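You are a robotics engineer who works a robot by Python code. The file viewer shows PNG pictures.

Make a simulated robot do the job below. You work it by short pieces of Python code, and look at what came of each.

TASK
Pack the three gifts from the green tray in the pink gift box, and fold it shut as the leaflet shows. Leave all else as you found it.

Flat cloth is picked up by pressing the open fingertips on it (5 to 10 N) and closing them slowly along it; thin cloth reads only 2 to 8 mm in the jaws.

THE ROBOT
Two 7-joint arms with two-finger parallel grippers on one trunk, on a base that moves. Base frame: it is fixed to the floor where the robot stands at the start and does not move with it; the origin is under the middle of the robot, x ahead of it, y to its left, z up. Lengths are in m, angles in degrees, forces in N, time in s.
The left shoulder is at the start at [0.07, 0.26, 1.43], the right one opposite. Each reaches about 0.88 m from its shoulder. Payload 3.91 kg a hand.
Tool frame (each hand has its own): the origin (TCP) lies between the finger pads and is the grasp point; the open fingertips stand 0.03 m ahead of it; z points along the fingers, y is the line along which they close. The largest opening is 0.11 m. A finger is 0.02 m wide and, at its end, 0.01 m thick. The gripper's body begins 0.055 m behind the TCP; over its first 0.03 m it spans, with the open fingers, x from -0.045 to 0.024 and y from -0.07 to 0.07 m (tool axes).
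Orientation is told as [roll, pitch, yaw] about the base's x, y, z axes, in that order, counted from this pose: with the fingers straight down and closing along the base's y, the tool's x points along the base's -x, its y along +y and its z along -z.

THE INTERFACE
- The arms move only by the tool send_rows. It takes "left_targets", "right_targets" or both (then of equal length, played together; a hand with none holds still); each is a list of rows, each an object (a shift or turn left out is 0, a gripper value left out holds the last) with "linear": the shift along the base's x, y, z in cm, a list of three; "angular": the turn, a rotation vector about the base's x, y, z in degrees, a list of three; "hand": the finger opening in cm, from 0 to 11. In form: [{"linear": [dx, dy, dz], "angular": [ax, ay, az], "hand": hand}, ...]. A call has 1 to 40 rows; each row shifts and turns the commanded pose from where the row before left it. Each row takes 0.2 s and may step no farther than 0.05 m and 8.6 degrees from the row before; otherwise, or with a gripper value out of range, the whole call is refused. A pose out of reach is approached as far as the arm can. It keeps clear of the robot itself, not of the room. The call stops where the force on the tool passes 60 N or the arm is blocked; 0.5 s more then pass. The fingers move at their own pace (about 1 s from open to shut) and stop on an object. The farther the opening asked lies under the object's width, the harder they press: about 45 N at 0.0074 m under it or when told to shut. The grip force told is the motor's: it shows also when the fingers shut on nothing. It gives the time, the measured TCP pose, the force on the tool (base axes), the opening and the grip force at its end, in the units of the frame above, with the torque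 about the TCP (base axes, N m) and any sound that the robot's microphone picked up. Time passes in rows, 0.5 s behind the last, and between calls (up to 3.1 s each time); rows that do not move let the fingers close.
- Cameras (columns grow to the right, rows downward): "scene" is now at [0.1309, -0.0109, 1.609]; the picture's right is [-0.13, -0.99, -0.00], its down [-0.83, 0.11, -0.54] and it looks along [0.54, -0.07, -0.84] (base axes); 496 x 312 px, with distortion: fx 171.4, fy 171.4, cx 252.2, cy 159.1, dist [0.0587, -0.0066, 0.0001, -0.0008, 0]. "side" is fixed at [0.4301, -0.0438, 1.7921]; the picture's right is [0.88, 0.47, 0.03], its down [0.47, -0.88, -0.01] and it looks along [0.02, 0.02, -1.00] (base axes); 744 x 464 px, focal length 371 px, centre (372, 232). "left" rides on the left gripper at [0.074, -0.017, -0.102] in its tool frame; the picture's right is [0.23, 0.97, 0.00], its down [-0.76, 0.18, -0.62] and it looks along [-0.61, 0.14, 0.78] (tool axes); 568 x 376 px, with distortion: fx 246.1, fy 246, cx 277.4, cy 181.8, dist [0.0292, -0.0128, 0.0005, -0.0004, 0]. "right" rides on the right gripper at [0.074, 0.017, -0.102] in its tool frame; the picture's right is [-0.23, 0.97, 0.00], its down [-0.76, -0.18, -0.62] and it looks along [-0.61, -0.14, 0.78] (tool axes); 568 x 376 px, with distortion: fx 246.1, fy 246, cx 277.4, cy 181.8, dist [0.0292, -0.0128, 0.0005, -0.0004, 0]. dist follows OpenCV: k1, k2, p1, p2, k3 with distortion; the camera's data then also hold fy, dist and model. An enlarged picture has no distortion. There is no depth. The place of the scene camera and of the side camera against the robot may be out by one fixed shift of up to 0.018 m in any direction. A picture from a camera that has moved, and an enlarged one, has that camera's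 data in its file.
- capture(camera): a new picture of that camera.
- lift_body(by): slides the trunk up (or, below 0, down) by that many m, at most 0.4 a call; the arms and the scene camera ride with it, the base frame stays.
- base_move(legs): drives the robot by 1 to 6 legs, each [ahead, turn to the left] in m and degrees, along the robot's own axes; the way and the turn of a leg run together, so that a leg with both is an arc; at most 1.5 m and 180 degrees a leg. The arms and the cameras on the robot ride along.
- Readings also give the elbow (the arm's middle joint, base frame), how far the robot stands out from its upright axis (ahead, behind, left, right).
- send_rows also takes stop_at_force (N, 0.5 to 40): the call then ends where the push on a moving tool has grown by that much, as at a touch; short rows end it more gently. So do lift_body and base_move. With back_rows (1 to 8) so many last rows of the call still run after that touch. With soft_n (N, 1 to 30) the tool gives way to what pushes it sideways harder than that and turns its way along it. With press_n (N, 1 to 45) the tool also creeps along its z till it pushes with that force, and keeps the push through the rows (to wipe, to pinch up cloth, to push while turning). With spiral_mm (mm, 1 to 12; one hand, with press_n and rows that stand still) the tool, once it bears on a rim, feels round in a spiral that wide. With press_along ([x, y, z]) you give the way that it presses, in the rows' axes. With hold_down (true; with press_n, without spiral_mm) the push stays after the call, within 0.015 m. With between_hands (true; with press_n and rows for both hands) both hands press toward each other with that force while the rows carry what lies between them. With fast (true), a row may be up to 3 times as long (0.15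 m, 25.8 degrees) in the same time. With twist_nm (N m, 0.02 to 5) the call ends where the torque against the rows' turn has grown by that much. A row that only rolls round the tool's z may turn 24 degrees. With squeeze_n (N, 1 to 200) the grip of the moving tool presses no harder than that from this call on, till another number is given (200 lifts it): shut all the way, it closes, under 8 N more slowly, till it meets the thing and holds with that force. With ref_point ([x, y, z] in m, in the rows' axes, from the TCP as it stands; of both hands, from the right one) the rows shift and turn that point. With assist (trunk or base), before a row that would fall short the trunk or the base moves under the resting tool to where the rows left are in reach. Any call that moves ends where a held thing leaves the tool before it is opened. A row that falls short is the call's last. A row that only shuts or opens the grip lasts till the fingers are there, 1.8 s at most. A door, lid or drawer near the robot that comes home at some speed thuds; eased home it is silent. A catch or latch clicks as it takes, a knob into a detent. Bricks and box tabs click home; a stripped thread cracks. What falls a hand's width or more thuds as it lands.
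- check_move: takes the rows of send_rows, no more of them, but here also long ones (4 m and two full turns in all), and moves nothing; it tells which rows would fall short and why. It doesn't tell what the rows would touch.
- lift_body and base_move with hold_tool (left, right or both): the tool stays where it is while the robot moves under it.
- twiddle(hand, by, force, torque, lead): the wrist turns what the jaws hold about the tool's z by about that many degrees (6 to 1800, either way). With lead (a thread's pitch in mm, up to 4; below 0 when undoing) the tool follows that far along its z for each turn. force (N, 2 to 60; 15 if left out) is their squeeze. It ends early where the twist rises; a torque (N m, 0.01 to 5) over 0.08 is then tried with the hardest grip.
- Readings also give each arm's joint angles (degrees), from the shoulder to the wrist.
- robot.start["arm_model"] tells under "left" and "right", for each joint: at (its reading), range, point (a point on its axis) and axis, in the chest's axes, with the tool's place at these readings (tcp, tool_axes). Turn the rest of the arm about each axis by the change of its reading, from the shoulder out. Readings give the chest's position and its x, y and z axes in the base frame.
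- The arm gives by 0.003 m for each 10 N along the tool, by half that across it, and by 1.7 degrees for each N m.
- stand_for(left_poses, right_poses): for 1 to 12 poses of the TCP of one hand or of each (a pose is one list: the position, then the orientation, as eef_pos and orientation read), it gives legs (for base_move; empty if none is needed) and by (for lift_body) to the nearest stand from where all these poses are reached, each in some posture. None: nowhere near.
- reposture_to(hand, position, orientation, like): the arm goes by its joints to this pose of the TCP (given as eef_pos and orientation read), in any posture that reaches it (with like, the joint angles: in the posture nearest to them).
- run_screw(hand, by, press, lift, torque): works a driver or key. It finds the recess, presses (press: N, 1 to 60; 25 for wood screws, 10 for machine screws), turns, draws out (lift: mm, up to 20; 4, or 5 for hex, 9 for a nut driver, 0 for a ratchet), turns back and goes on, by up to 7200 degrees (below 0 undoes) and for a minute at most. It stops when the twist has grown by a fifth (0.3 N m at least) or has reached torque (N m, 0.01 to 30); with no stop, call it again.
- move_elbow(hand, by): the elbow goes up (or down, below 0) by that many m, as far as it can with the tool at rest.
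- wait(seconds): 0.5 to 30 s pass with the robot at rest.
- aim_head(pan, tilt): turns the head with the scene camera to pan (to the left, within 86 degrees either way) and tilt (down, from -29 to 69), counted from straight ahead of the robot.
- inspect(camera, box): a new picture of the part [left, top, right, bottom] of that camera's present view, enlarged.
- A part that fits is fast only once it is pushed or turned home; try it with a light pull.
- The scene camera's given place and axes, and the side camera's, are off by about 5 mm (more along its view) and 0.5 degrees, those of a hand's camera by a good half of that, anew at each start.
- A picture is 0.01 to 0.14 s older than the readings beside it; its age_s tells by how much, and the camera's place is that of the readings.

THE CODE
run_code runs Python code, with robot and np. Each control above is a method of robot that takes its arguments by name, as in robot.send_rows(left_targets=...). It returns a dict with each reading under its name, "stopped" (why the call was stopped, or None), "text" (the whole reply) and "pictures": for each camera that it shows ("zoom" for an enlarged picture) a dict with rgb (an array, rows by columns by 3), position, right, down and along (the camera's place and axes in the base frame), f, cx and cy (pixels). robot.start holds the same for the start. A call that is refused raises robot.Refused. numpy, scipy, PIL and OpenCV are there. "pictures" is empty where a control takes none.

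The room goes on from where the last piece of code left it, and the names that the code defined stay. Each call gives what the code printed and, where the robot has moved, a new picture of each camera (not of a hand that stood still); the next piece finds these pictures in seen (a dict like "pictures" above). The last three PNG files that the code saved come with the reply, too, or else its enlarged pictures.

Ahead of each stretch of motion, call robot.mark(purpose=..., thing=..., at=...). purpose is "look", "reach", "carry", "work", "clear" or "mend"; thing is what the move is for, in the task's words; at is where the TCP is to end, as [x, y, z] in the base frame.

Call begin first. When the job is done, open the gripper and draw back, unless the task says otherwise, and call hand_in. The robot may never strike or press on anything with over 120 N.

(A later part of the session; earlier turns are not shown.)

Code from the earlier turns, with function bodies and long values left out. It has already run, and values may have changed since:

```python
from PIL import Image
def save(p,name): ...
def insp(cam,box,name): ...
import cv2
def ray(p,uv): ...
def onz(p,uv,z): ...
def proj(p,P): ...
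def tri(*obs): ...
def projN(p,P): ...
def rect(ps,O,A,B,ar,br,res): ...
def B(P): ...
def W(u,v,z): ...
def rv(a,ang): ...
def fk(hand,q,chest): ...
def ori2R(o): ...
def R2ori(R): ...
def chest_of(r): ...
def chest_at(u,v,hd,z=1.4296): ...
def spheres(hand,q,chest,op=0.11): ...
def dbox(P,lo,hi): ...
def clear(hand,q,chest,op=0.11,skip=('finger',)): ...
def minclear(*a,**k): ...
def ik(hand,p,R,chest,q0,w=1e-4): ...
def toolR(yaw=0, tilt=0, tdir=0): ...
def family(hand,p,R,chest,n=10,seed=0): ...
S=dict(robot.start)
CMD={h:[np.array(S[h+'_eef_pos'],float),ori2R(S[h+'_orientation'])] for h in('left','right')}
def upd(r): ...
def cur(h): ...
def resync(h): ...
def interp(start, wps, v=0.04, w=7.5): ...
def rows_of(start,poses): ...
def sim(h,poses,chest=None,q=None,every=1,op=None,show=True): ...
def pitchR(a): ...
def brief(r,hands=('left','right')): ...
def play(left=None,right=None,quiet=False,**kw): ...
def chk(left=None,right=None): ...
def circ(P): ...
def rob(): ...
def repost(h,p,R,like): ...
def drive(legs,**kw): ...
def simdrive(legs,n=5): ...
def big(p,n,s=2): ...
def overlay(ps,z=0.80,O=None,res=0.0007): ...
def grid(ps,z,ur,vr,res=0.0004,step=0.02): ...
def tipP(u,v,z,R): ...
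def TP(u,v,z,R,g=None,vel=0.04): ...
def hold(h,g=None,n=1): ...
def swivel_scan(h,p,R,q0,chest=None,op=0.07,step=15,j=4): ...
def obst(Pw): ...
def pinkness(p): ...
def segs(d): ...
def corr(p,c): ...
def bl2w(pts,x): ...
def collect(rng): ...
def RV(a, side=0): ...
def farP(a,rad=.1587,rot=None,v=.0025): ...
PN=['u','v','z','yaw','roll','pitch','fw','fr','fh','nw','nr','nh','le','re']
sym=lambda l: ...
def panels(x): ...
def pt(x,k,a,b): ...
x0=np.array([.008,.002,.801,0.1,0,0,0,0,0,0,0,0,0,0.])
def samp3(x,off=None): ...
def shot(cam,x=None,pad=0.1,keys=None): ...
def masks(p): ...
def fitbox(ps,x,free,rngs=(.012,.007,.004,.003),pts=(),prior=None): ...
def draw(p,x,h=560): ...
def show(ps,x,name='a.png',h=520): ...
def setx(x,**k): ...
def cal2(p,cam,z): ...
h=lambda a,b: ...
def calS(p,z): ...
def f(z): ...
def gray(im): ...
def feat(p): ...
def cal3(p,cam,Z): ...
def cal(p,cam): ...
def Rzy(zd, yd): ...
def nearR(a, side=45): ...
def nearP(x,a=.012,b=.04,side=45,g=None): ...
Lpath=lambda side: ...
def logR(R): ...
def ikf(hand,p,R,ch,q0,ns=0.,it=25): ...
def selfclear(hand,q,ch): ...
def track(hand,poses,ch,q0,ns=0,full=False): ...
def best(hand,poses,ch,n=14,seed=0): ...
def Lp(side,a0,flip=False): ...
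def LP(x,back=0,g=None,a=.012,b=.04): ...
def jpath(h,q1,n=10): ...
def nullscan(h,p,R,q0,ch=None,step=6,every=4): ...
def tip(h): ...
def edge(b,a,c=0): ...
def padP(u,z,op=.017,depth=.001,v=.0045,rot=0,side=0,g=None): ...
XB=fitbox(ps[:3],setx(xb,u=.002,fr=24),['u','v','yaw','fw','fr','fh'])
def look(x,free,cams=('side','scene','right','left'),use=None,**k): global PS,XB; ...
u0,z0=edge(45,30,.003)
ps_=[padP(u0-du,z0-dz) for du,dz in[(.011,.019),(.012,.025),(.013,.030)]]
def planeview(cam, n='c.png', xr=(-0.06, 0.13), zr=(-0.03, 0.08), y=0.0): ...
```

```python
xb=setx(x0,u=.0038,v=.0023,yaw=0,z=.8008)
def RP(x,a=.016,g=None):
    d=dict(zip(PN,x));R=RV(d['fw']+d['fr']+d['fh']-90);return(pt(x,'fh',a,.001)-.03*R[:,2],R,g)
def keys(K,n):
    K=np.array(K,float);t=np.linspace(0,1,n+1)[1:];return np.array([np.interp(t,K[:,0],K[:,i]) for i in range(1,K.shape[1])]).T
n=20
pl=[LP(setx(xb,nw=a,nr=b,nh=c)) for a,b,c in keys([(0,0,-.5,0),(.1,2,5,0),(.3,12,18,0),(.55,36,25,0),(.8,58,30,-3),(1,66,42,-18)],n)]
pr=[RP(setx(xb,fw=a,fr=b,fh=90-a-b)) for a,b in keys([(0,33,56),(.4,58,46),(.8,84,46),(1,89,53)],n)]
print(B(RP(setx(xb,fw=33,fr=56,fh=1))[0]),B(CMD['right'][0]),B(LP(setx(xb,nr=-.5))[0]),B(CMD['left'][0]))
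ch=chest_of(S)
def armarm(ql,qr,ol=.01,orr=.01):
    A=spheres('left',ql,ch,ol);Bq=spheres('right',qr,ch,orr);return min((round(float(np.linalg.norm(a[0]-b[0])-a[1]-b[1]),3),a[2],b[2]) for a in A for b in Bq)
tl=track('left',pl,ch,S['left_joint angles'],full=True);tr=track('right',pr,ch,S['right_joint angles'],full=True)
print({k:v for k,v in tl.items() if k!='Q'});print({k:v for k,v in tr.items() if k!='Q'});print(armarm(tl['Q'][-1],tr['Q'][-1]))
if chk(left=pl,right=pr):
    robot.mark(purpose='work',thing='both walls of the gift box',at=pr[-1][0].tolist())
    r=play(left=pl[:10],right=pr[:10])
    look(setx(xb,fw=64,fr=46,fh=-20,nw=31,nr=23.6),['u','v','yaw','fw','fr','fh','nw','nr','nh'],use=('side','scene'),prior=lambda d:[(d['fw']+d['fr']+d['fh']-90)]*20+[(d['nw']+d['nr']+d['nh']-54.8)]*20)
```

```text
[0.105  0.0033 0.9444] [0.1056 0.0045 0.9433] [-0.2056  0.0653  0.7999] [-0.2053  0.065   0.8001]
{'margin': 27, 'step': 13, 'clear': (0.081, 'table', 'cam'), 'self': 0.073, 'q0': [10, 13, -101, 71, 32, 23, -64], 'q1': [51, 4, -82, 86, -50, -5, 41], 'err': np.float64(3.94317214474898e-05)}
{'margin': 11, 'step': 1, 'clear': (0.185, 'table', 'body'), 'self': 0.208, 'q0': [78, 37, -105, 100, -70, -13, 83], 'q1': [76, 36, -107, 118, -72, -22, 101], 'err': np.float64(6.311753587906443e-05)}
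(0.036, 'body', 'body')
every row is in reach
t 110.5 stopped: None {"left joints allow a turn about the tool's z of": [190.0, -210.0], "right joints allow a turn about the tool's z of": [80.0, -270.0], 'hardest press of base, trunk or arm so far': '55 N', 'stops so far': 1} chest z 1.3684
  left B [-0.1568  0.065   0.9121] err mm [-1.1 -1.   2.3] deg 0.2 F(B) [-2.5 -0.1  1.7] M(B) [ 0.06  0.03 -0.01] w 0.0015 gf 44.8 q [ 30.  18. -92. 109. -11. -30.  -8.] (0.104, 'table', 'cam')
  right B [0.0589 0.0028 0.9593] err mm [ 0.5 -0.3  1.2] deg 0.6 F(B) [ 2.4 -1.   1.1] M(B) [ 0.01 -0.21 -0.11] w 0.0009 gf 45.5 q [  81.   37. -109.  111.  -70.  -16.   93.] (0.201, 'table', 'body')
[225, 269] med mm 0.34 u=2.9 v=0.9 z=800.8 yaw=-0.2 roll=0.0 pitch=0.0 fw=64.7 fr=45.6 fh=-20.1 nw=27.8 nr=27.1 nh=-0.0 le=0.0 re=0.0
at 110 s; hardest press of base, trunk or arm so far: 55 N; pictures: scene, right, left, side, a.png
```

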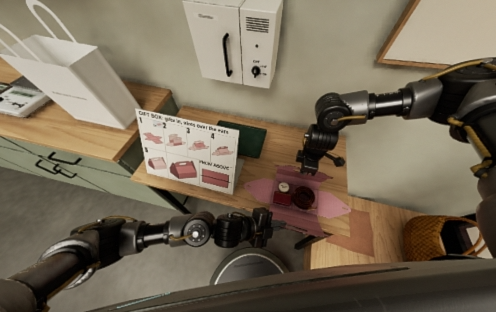

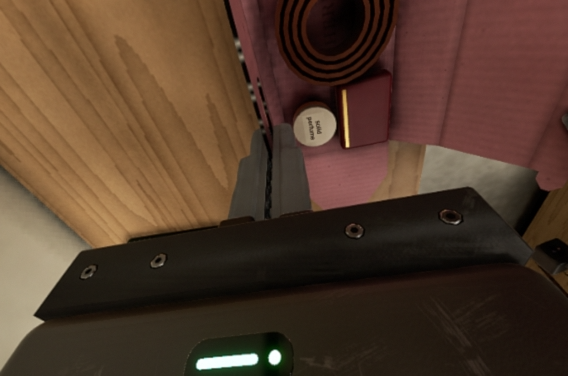

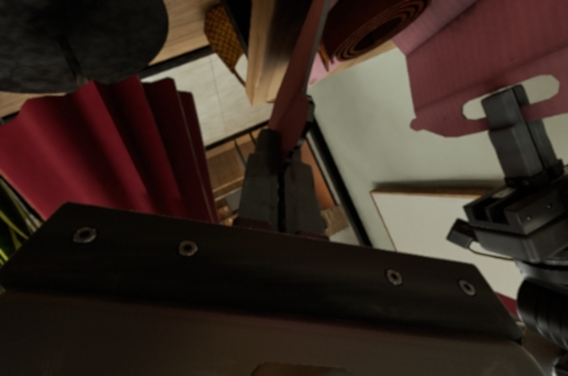

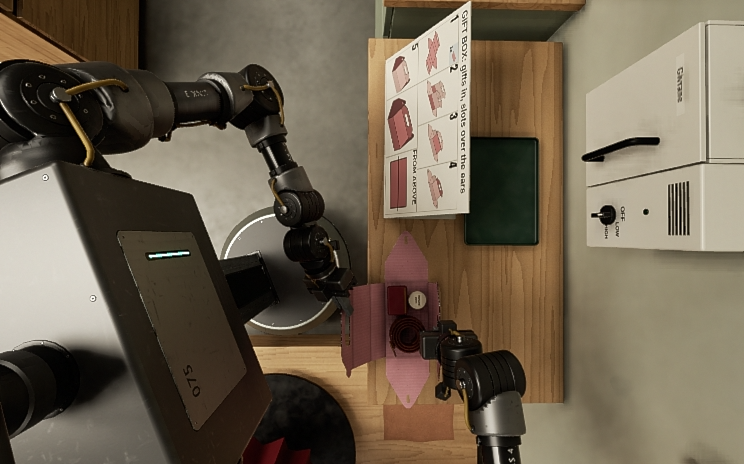

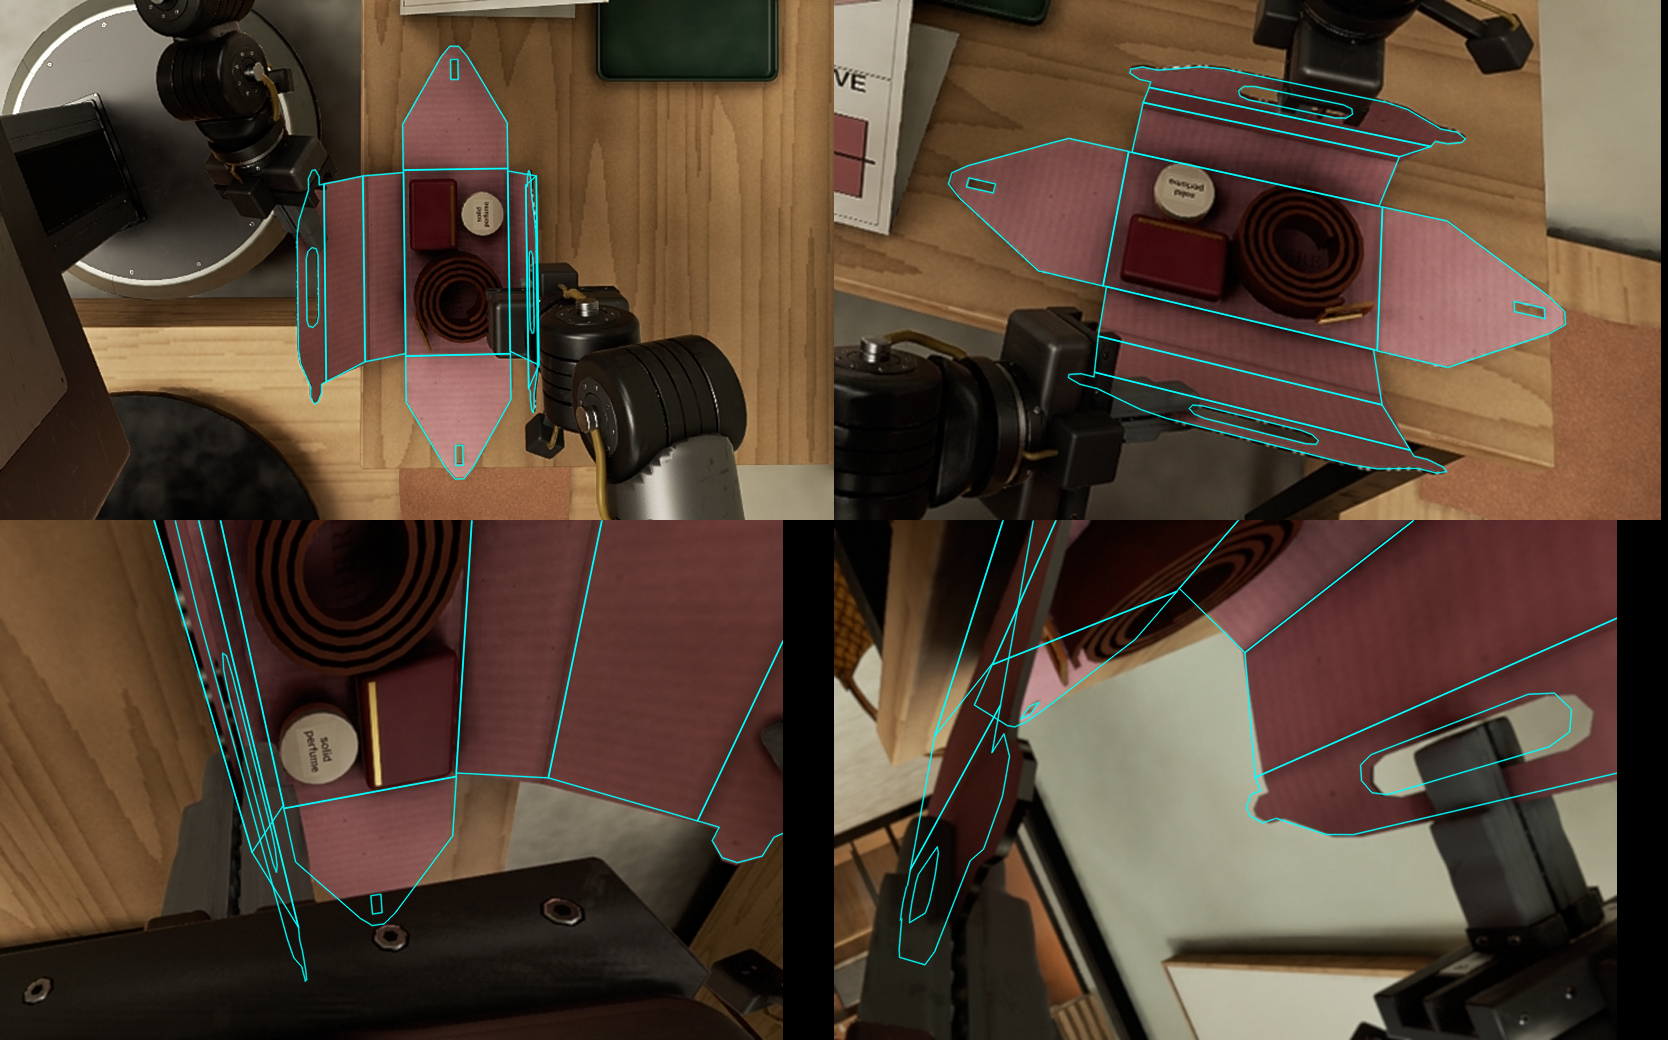

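```python
if chk(left=pl[10:],right=pr[10:]):
    r=play(left=pl[10:],right=pr[10:])
    look(setx(xb,fw=89,fr=53,fh=-52,nw=66,nr=42,nh=-18),['u','v','yaw','fw','fr','fh','nw','nr','nh'],use=('side','scene'),prior=lambda d:[(d['fw']+d['fr']+d['fh']-90)]*20+[(d['nw']+d['nr']+d['nh']-90)]*20)
    print(tip('left'),tip('right'))
```

```text
every row is in reach
t 112.9 stopped: None {"left joints allow a turn about the tool's z of": [250.0, -150.0], "right joints allow a turn about the tool's z of": [70.0, -280.0], 'hardest press of base, trunk or arm so far': '55 N', 'stops so far': 1} chest z 1.3694
  left B [-0.0546  0.0649  0.9495] err mm [-1.5 -1.3  4.5] deg 0.3 F(B) [-1.9 -0.5  6.8] M(B) [0.03 0.2  0.01] w 0.0015 gf 45.0 q [ 50.   4. -81.  86. -51.  -6.  41.] (0.084, 'leaflet', 'j5')
  right B [0.0048 0.003  0.943 ] err mm [-1.8 -1.3  2.4] deg 0.4 F(B) [0.9 1.6 4. ] M(B) [ 0.05 -0.13 -0.08] w 0.0009 gf 45.3 q [  77.   36. -110.  119.  -71.  -22.  102.] (0.186, 'table', 'body')
[72, 96] med mm 0.42 u=3.1 v=1.8 z=800.8 yaw=-0.2 roll=0.0 pitch=0.0 fw=97.3 fr=38.7 fh=-46.1 nw=70.0 nr=34.4 nh=-14.5 le=0.0 re=0.0
[-0.0547  0.0419  0.9302] [0.005  0.0031 0.913 ]
at 113 s; hardest press of base, trunk or arm so far: 55 N; pictures: scene, right, left, side, a.png
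```

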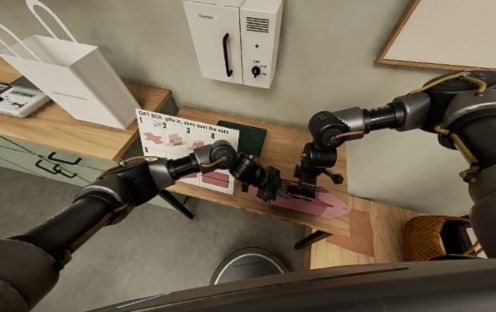

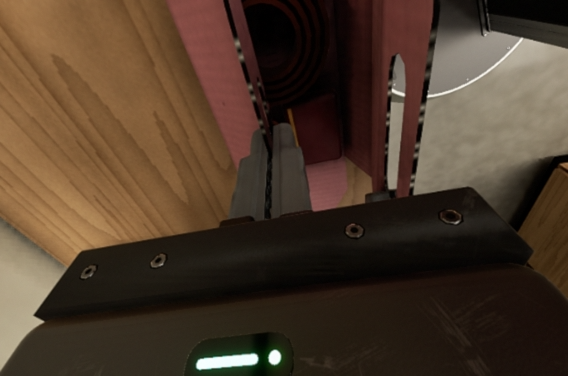

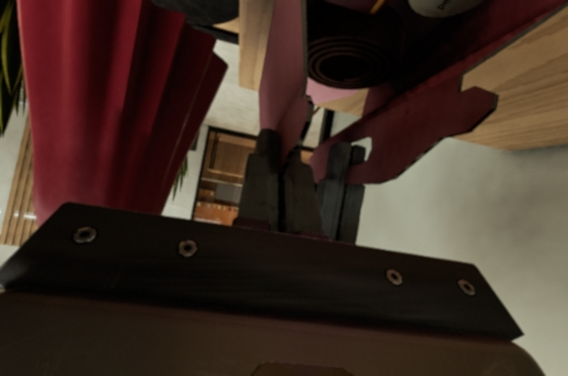

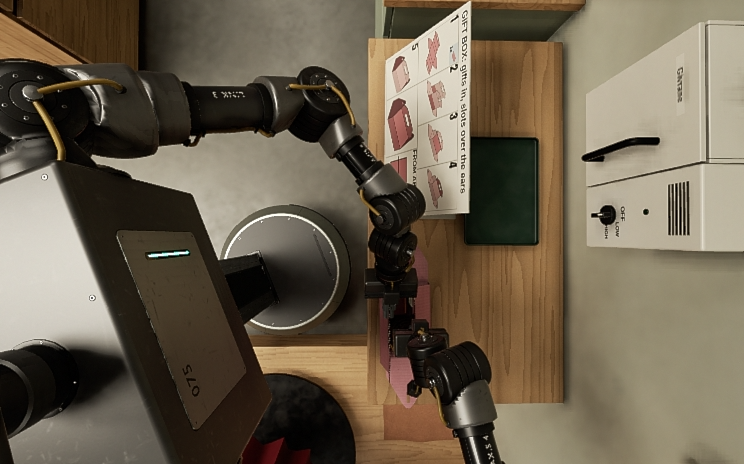

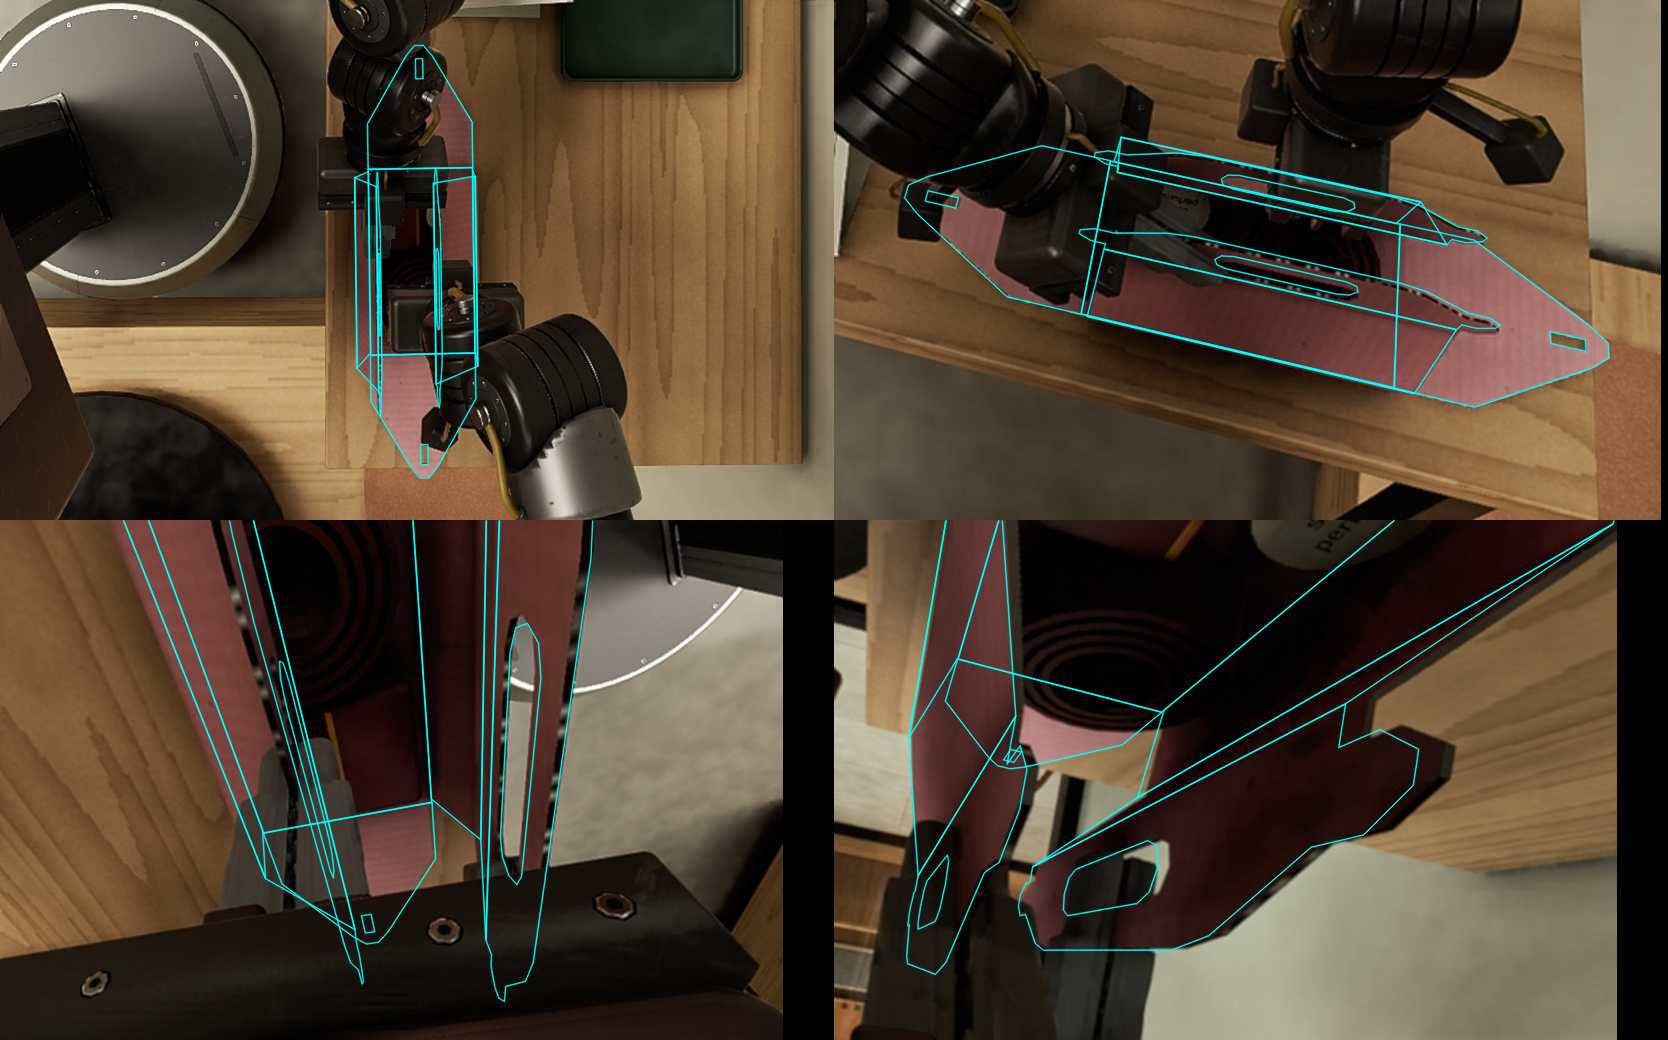

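```python
def farpad(u,z,op,rot,v=.0035): return padP(u,z,op=op/100,depth=0,v=v,rot=rot,g=op)
pr=[farpad(*k) for k in[(.011,.914,1.2,0),(.017,.918,2.2,-2),(.023,.923,3.2,-5),(.029,.928,4.3,-8),(.035,.932,5.4,-11),(.040,.936,6.5,-14.5),(.044,.939,7.5,-18)]]
tr=track('right',pr,ch,S['right_joint angles'],full=True);print(tr['q1'],tr['clear'],armarm(S['left_joint angles'],tr['Q'][-1],orr=.075))
pl=[LP(setx(xb,nw=a,nr=b,nh=90-a-b)) for a,b in keys([(0,66,42),(.3,69,52),(1,86,53)],8)]
tl=track('left',pl,ch,S['left_joint angles'],full=True);print(tl['q1'],tl['clear'],armarm(tl['Q'][-1],tr['Q'][-1],orr=.075))
print([B(pt(setx(xb,nw=a,nr=b,nh=90-a-b),'nh',.0443,0))[[0,2]].round(3) for a,b in keys([(0,66,42),(.3,69,52),(1,86,53)],8)])
if chk(right=pr):
    robot.mark(purpose='work',thing='both handles of the gift box',at=pr[-1][0].tolist())
    r=play(right=pr+pr[-1:]*2,squeeze_n=200)
    look(setx(XB,fw=78,fr=36,fh=-22),['u','v','yaw','fw','fr','fh','nw','nr','nh'],prior=lambda d:[(d['nw']+d['nr']+d['nh']-90)]*20)
    print(B(pt(XB,'fh',.0443,0)),B(pt(XB,'fh',0,0)),B(pt(XB,'nh',.0443,0)))
```

```text
[82, 38, -106, 108, -72, 5, 90] (0.188, 'table', 'body') (0.039, 'finger', 'finger')
[53, -1, -82, 70, -50, 2, 35] (0.043, 'leaflet', 'j5') (0.05, 'finger', 'finger')
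[array([-0.045,  0.956]), array([-0.039,  0.954]), array([-0.032,  0.952]), array([-0.026,  0.95 ]), array([-0.021,  0.949]), array([-0.015,  0.947]), array([-0.01 ,  0.944]), array([-0.004,  0.942])]
every row is in reach
t 114.7 stopped: None {'left_mean force': [-1.7, -0.95, 7.23], 'right_mean force': [0.18, -0.29, 0.07], "right joints allow a turn about the tool's z of": [80.0, -270.0], 'hardest press of base, trunk or arm so far': '55 N', 'stops so far': 1} chest z 1.3683
  right B [0.0171 0.0034 0.9797] err mm [-0.4 -0.3  0.6] deg 0.4 F(B) [-0.7 -0.5 -0.4] M(B) [-0.01 -0.02  0.02] w 0.075 gf 0.2 q [  82.   38. -107.  108.  -71.    5.   90.] (0.204, 'unit', 'j5')
[90, 145, 57, 95] med mm 0.63 u=3.3 v=1.6 z=800.8 yaw=-0.3 roll=0.0 pitch=0.0 fw=75.9 fr=34.9 fh=-12.9 nw=69.8 nr=35.2 nh=-15.0 le=0.0 re=0.0
[0.0421 0.0015 0.9593] [0.0482 0.0014 0.9154] [-0.0536  0.0019  0.9603]
at 115 s; hardest press of base, trunk or arm so far: 55 N; pictures: scene, right, side, a.png
```

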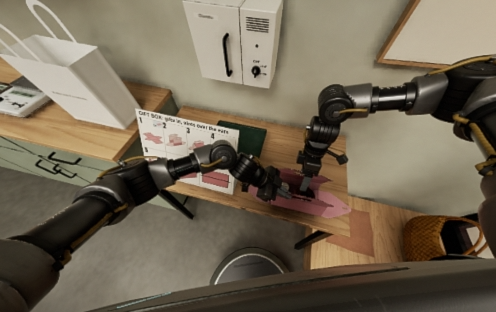

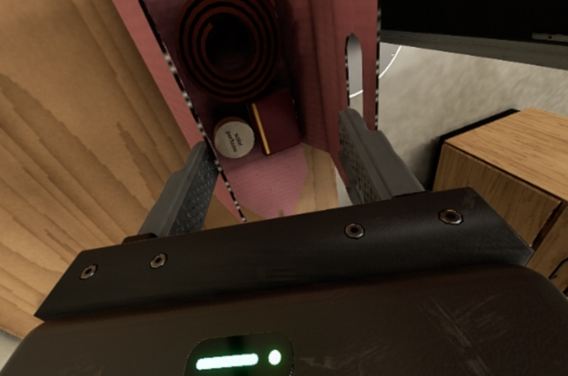

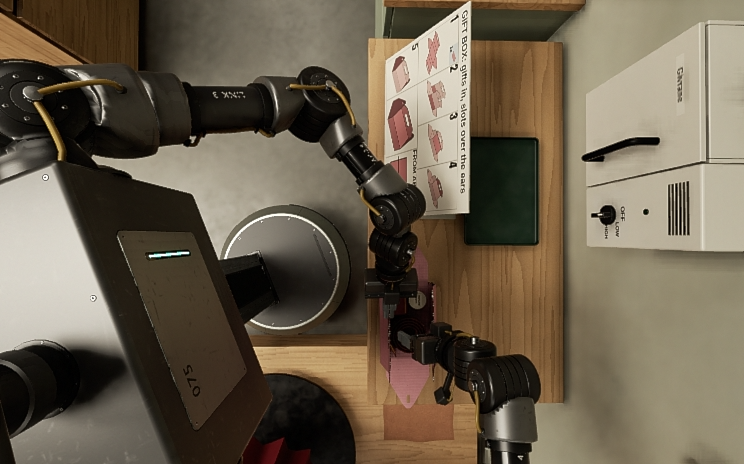

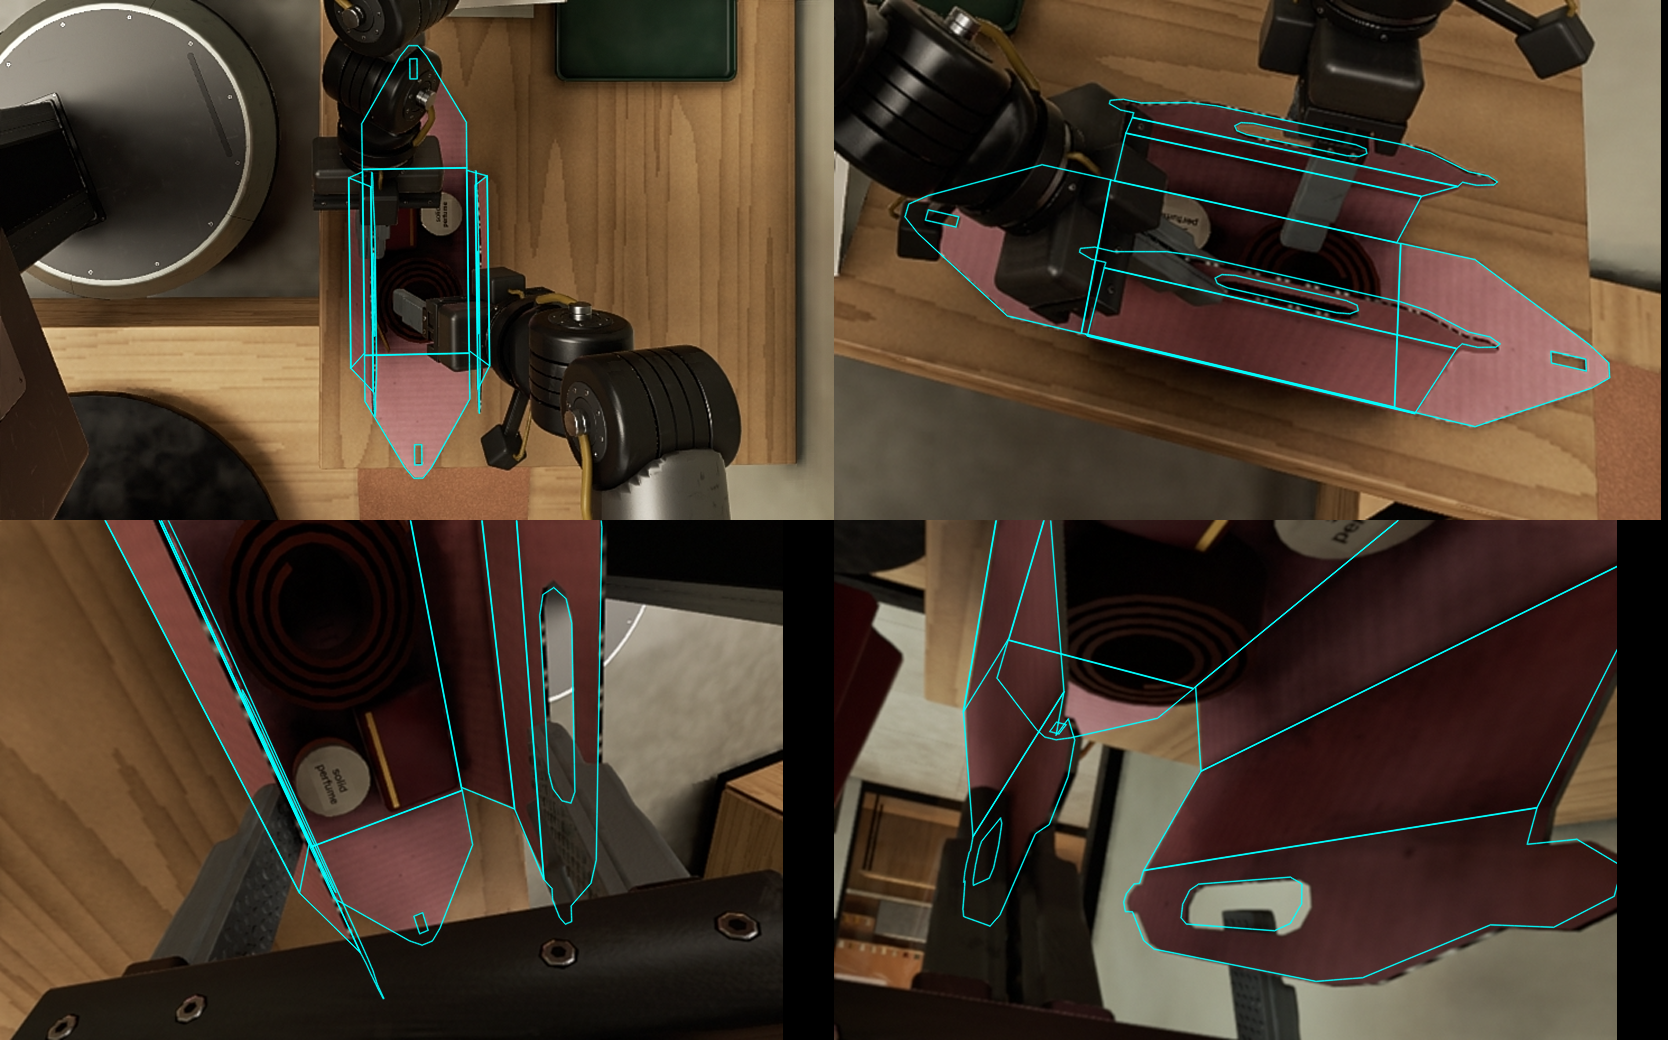

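```python
if chk(left=pl):
    robot.mark(purpose='work',thing='near roof and handle of the gift box',at=pl[-1][0].tolist())
    r=play(left=pl)
    look(setx(XB,nw=88,nr=49,nh=-47),['u','v','yaw','fw','fr','fh','nw','nr','nh'],prior=lambda d:[(d['nw']+d['nr']+d['nh']-90)]*20)
    print(B(pt(XB,'fh',.0443,0)),B(pt(XB,'fh',0,0)),B(pt(XB,'nh',.0443,0)),tip('left'),S['right_wrist_force'])
```

```text
every row is in reach
t 116.8 stopped: None {"left joints allow a turn about the tool's z of": [250.0, -160.0], 'hardest press of base, trunk or arm so far': '55 N', 'stops so far': 1} chest z 1.3681
  left B [-0.0046  0.0644  0.9313] err mm [ 0.2 -0.9  2.7] deg 0.5 F(B) [-0.3  0.1  2.7] M(B) [ 0.03  0.13 -0.05] w 0.0015 gf 45.2 q [ 53.  -1. -82.  70. -50.   2.  35.] (0.043, 'leaflet', 'j5')
[75, 157, 45, 45] med mm 0.75 u=3.4 v=1.6 z=800.8 yaw=-0.3 roll=0.0 pitch=0.0 fw=76.6 fr=34.4 fh=-14.2 nw=86.6 nr=52.6 nh=-49.1 le=0.0 re=0.0
[0.0424 0.0014 0.9595] [0.0476 0.0014 0.9155] [-0.0041  0.0017  0.9415] [-0.0048  0.0414  0.9121] [1.2, 0.2, -1.2]
at 117 s; hardest press of base, trunk or arm so far: 55 N; pictures: scene, left, side, a.png
```

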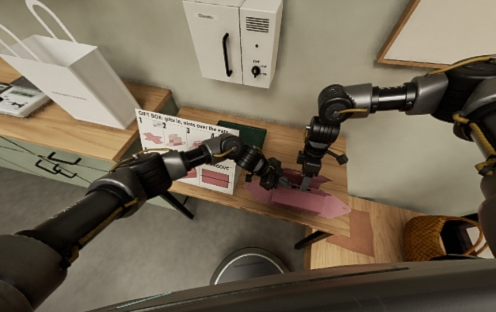

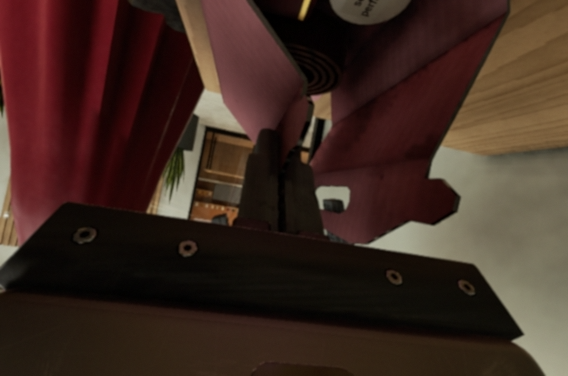

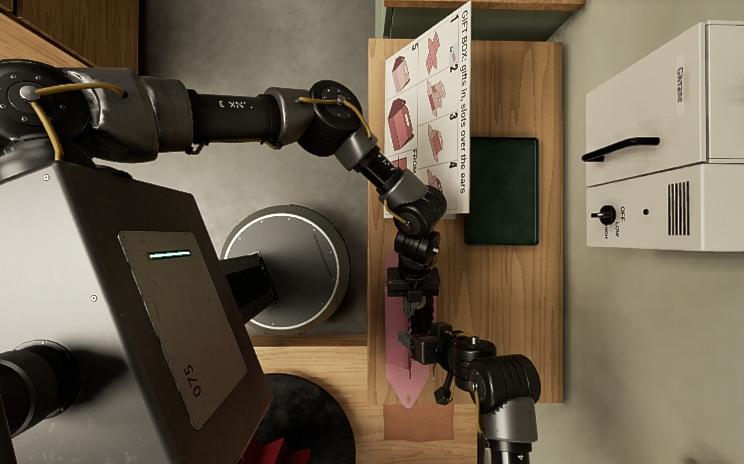

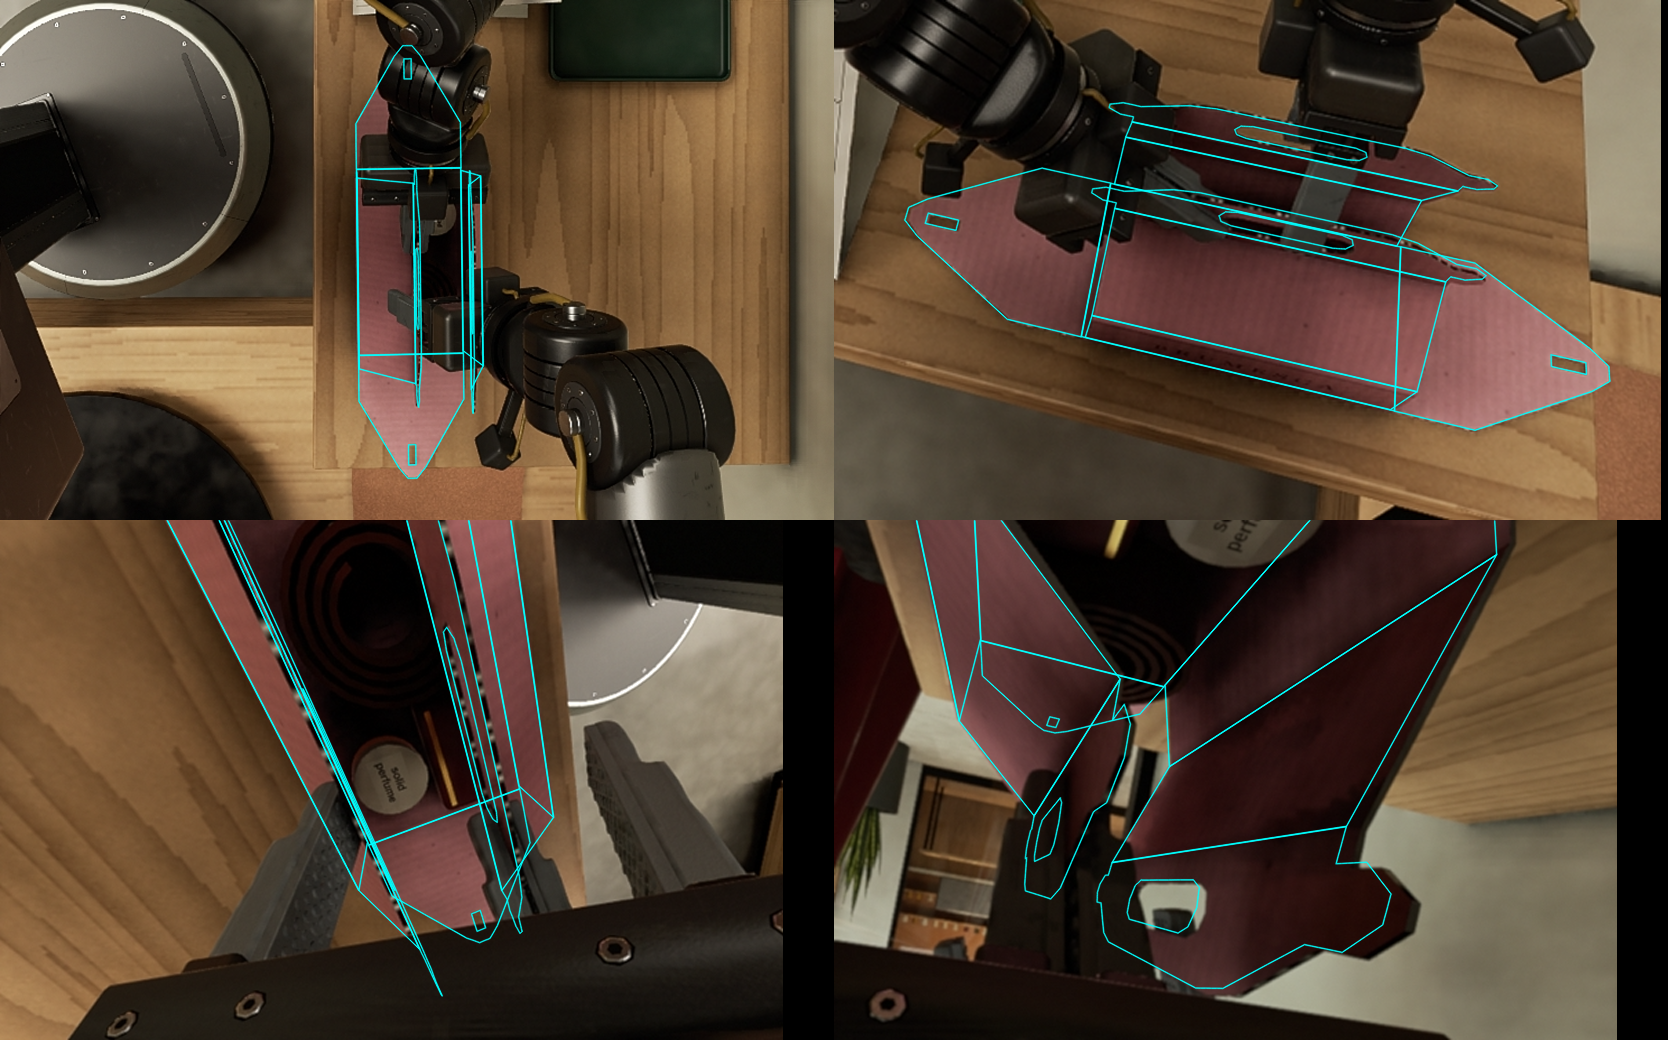

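```python
pr=[farpad(*k) for k in[(.045,.938,7.2,-11),(.046,.936,7.0,-4),(.047,.934,6.7,3),(.048,.930,6.5,9),(.048,.921,6.4,10),(.040,.918,5.5,8),(.032,.9155,4.6,5),(.025,.913,3.7,2),(.019,.911,3.0,0)]]
tr=track('right',pr,ch,S['right_joint angles'],full=True);print(tr['q1'],tr['margin'],min(armarm(S['left_joint angles'],q,orr=.05) for q in tr['Q']))
if chk(right=pr):
    robot.mark(purpose='work',thing='both handles of the gift box',at=pr[-1][0].tolist())
    r=play(right=pr+pr[-1:]*2)
    look(setx(XB,fw=89,fr=39,fh=-33),['u','v','yaw','fw','fr','fh','nw','nr','nh'],prior=lambda d:[(d['nw']+d['nr']+d['nh']-90)]*20)
    print(B(pt(XB,'fh',.0443,0)),B(pt(XB,'fh',0,0)),B(pt(XB,'nh',.0443,0)),tip('right'))
    big(insp('right',[130,0,430,225],'c.png'),'c.png')
```

```text
[77, 36, -110, 119, -71, -22, 102] 11 (0.023, 'finger', 'finger')
every row is in reach
t 119.3 stopped: None {'left_mean force': [-0.53, -0.7, 4.08], 'right_mean force': [2.11, 0.94, 1.03], "right joints allow a turn about the tool's z of": [70.0, -280.0], 'hardest press of base, trunk or arm so far': '55 N', 'stops so far': 1} chest z 1.3677
  right B [0.0054 0.0031 0.9415] err mm [1.4 0.3 0.5] deg 0.3 F(B) [0.8 0.6 0.1] M(B) [-0.03 -0.07  0.02] w 0.0302 gf 1.0 q [  80.   35. -114.  119.  -67.  -22.  102.] (0.185, 'table', 'body')
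[70, 108, 42, 19] med mm 0.53 u=3.7 v=1.5 z=800.8 yaw=-0.4 roll=0.0 pitch=0.0 fw=95.5 fr=22.9 fh=-27.5 nw=87.4 nr=51.0 nh=-48.3 le=0.0 re=0.0
[0.0224 0.0014 0.9572] [0.0231 0.0014 0.9129] [-0.0038  0.0015  0.9423] [0.0054 0.0032 0.9115]
at 119 s; hardest press of base, trunk or arm so far: 55 N; pictures: scene, right, side, a.png, c.png
```

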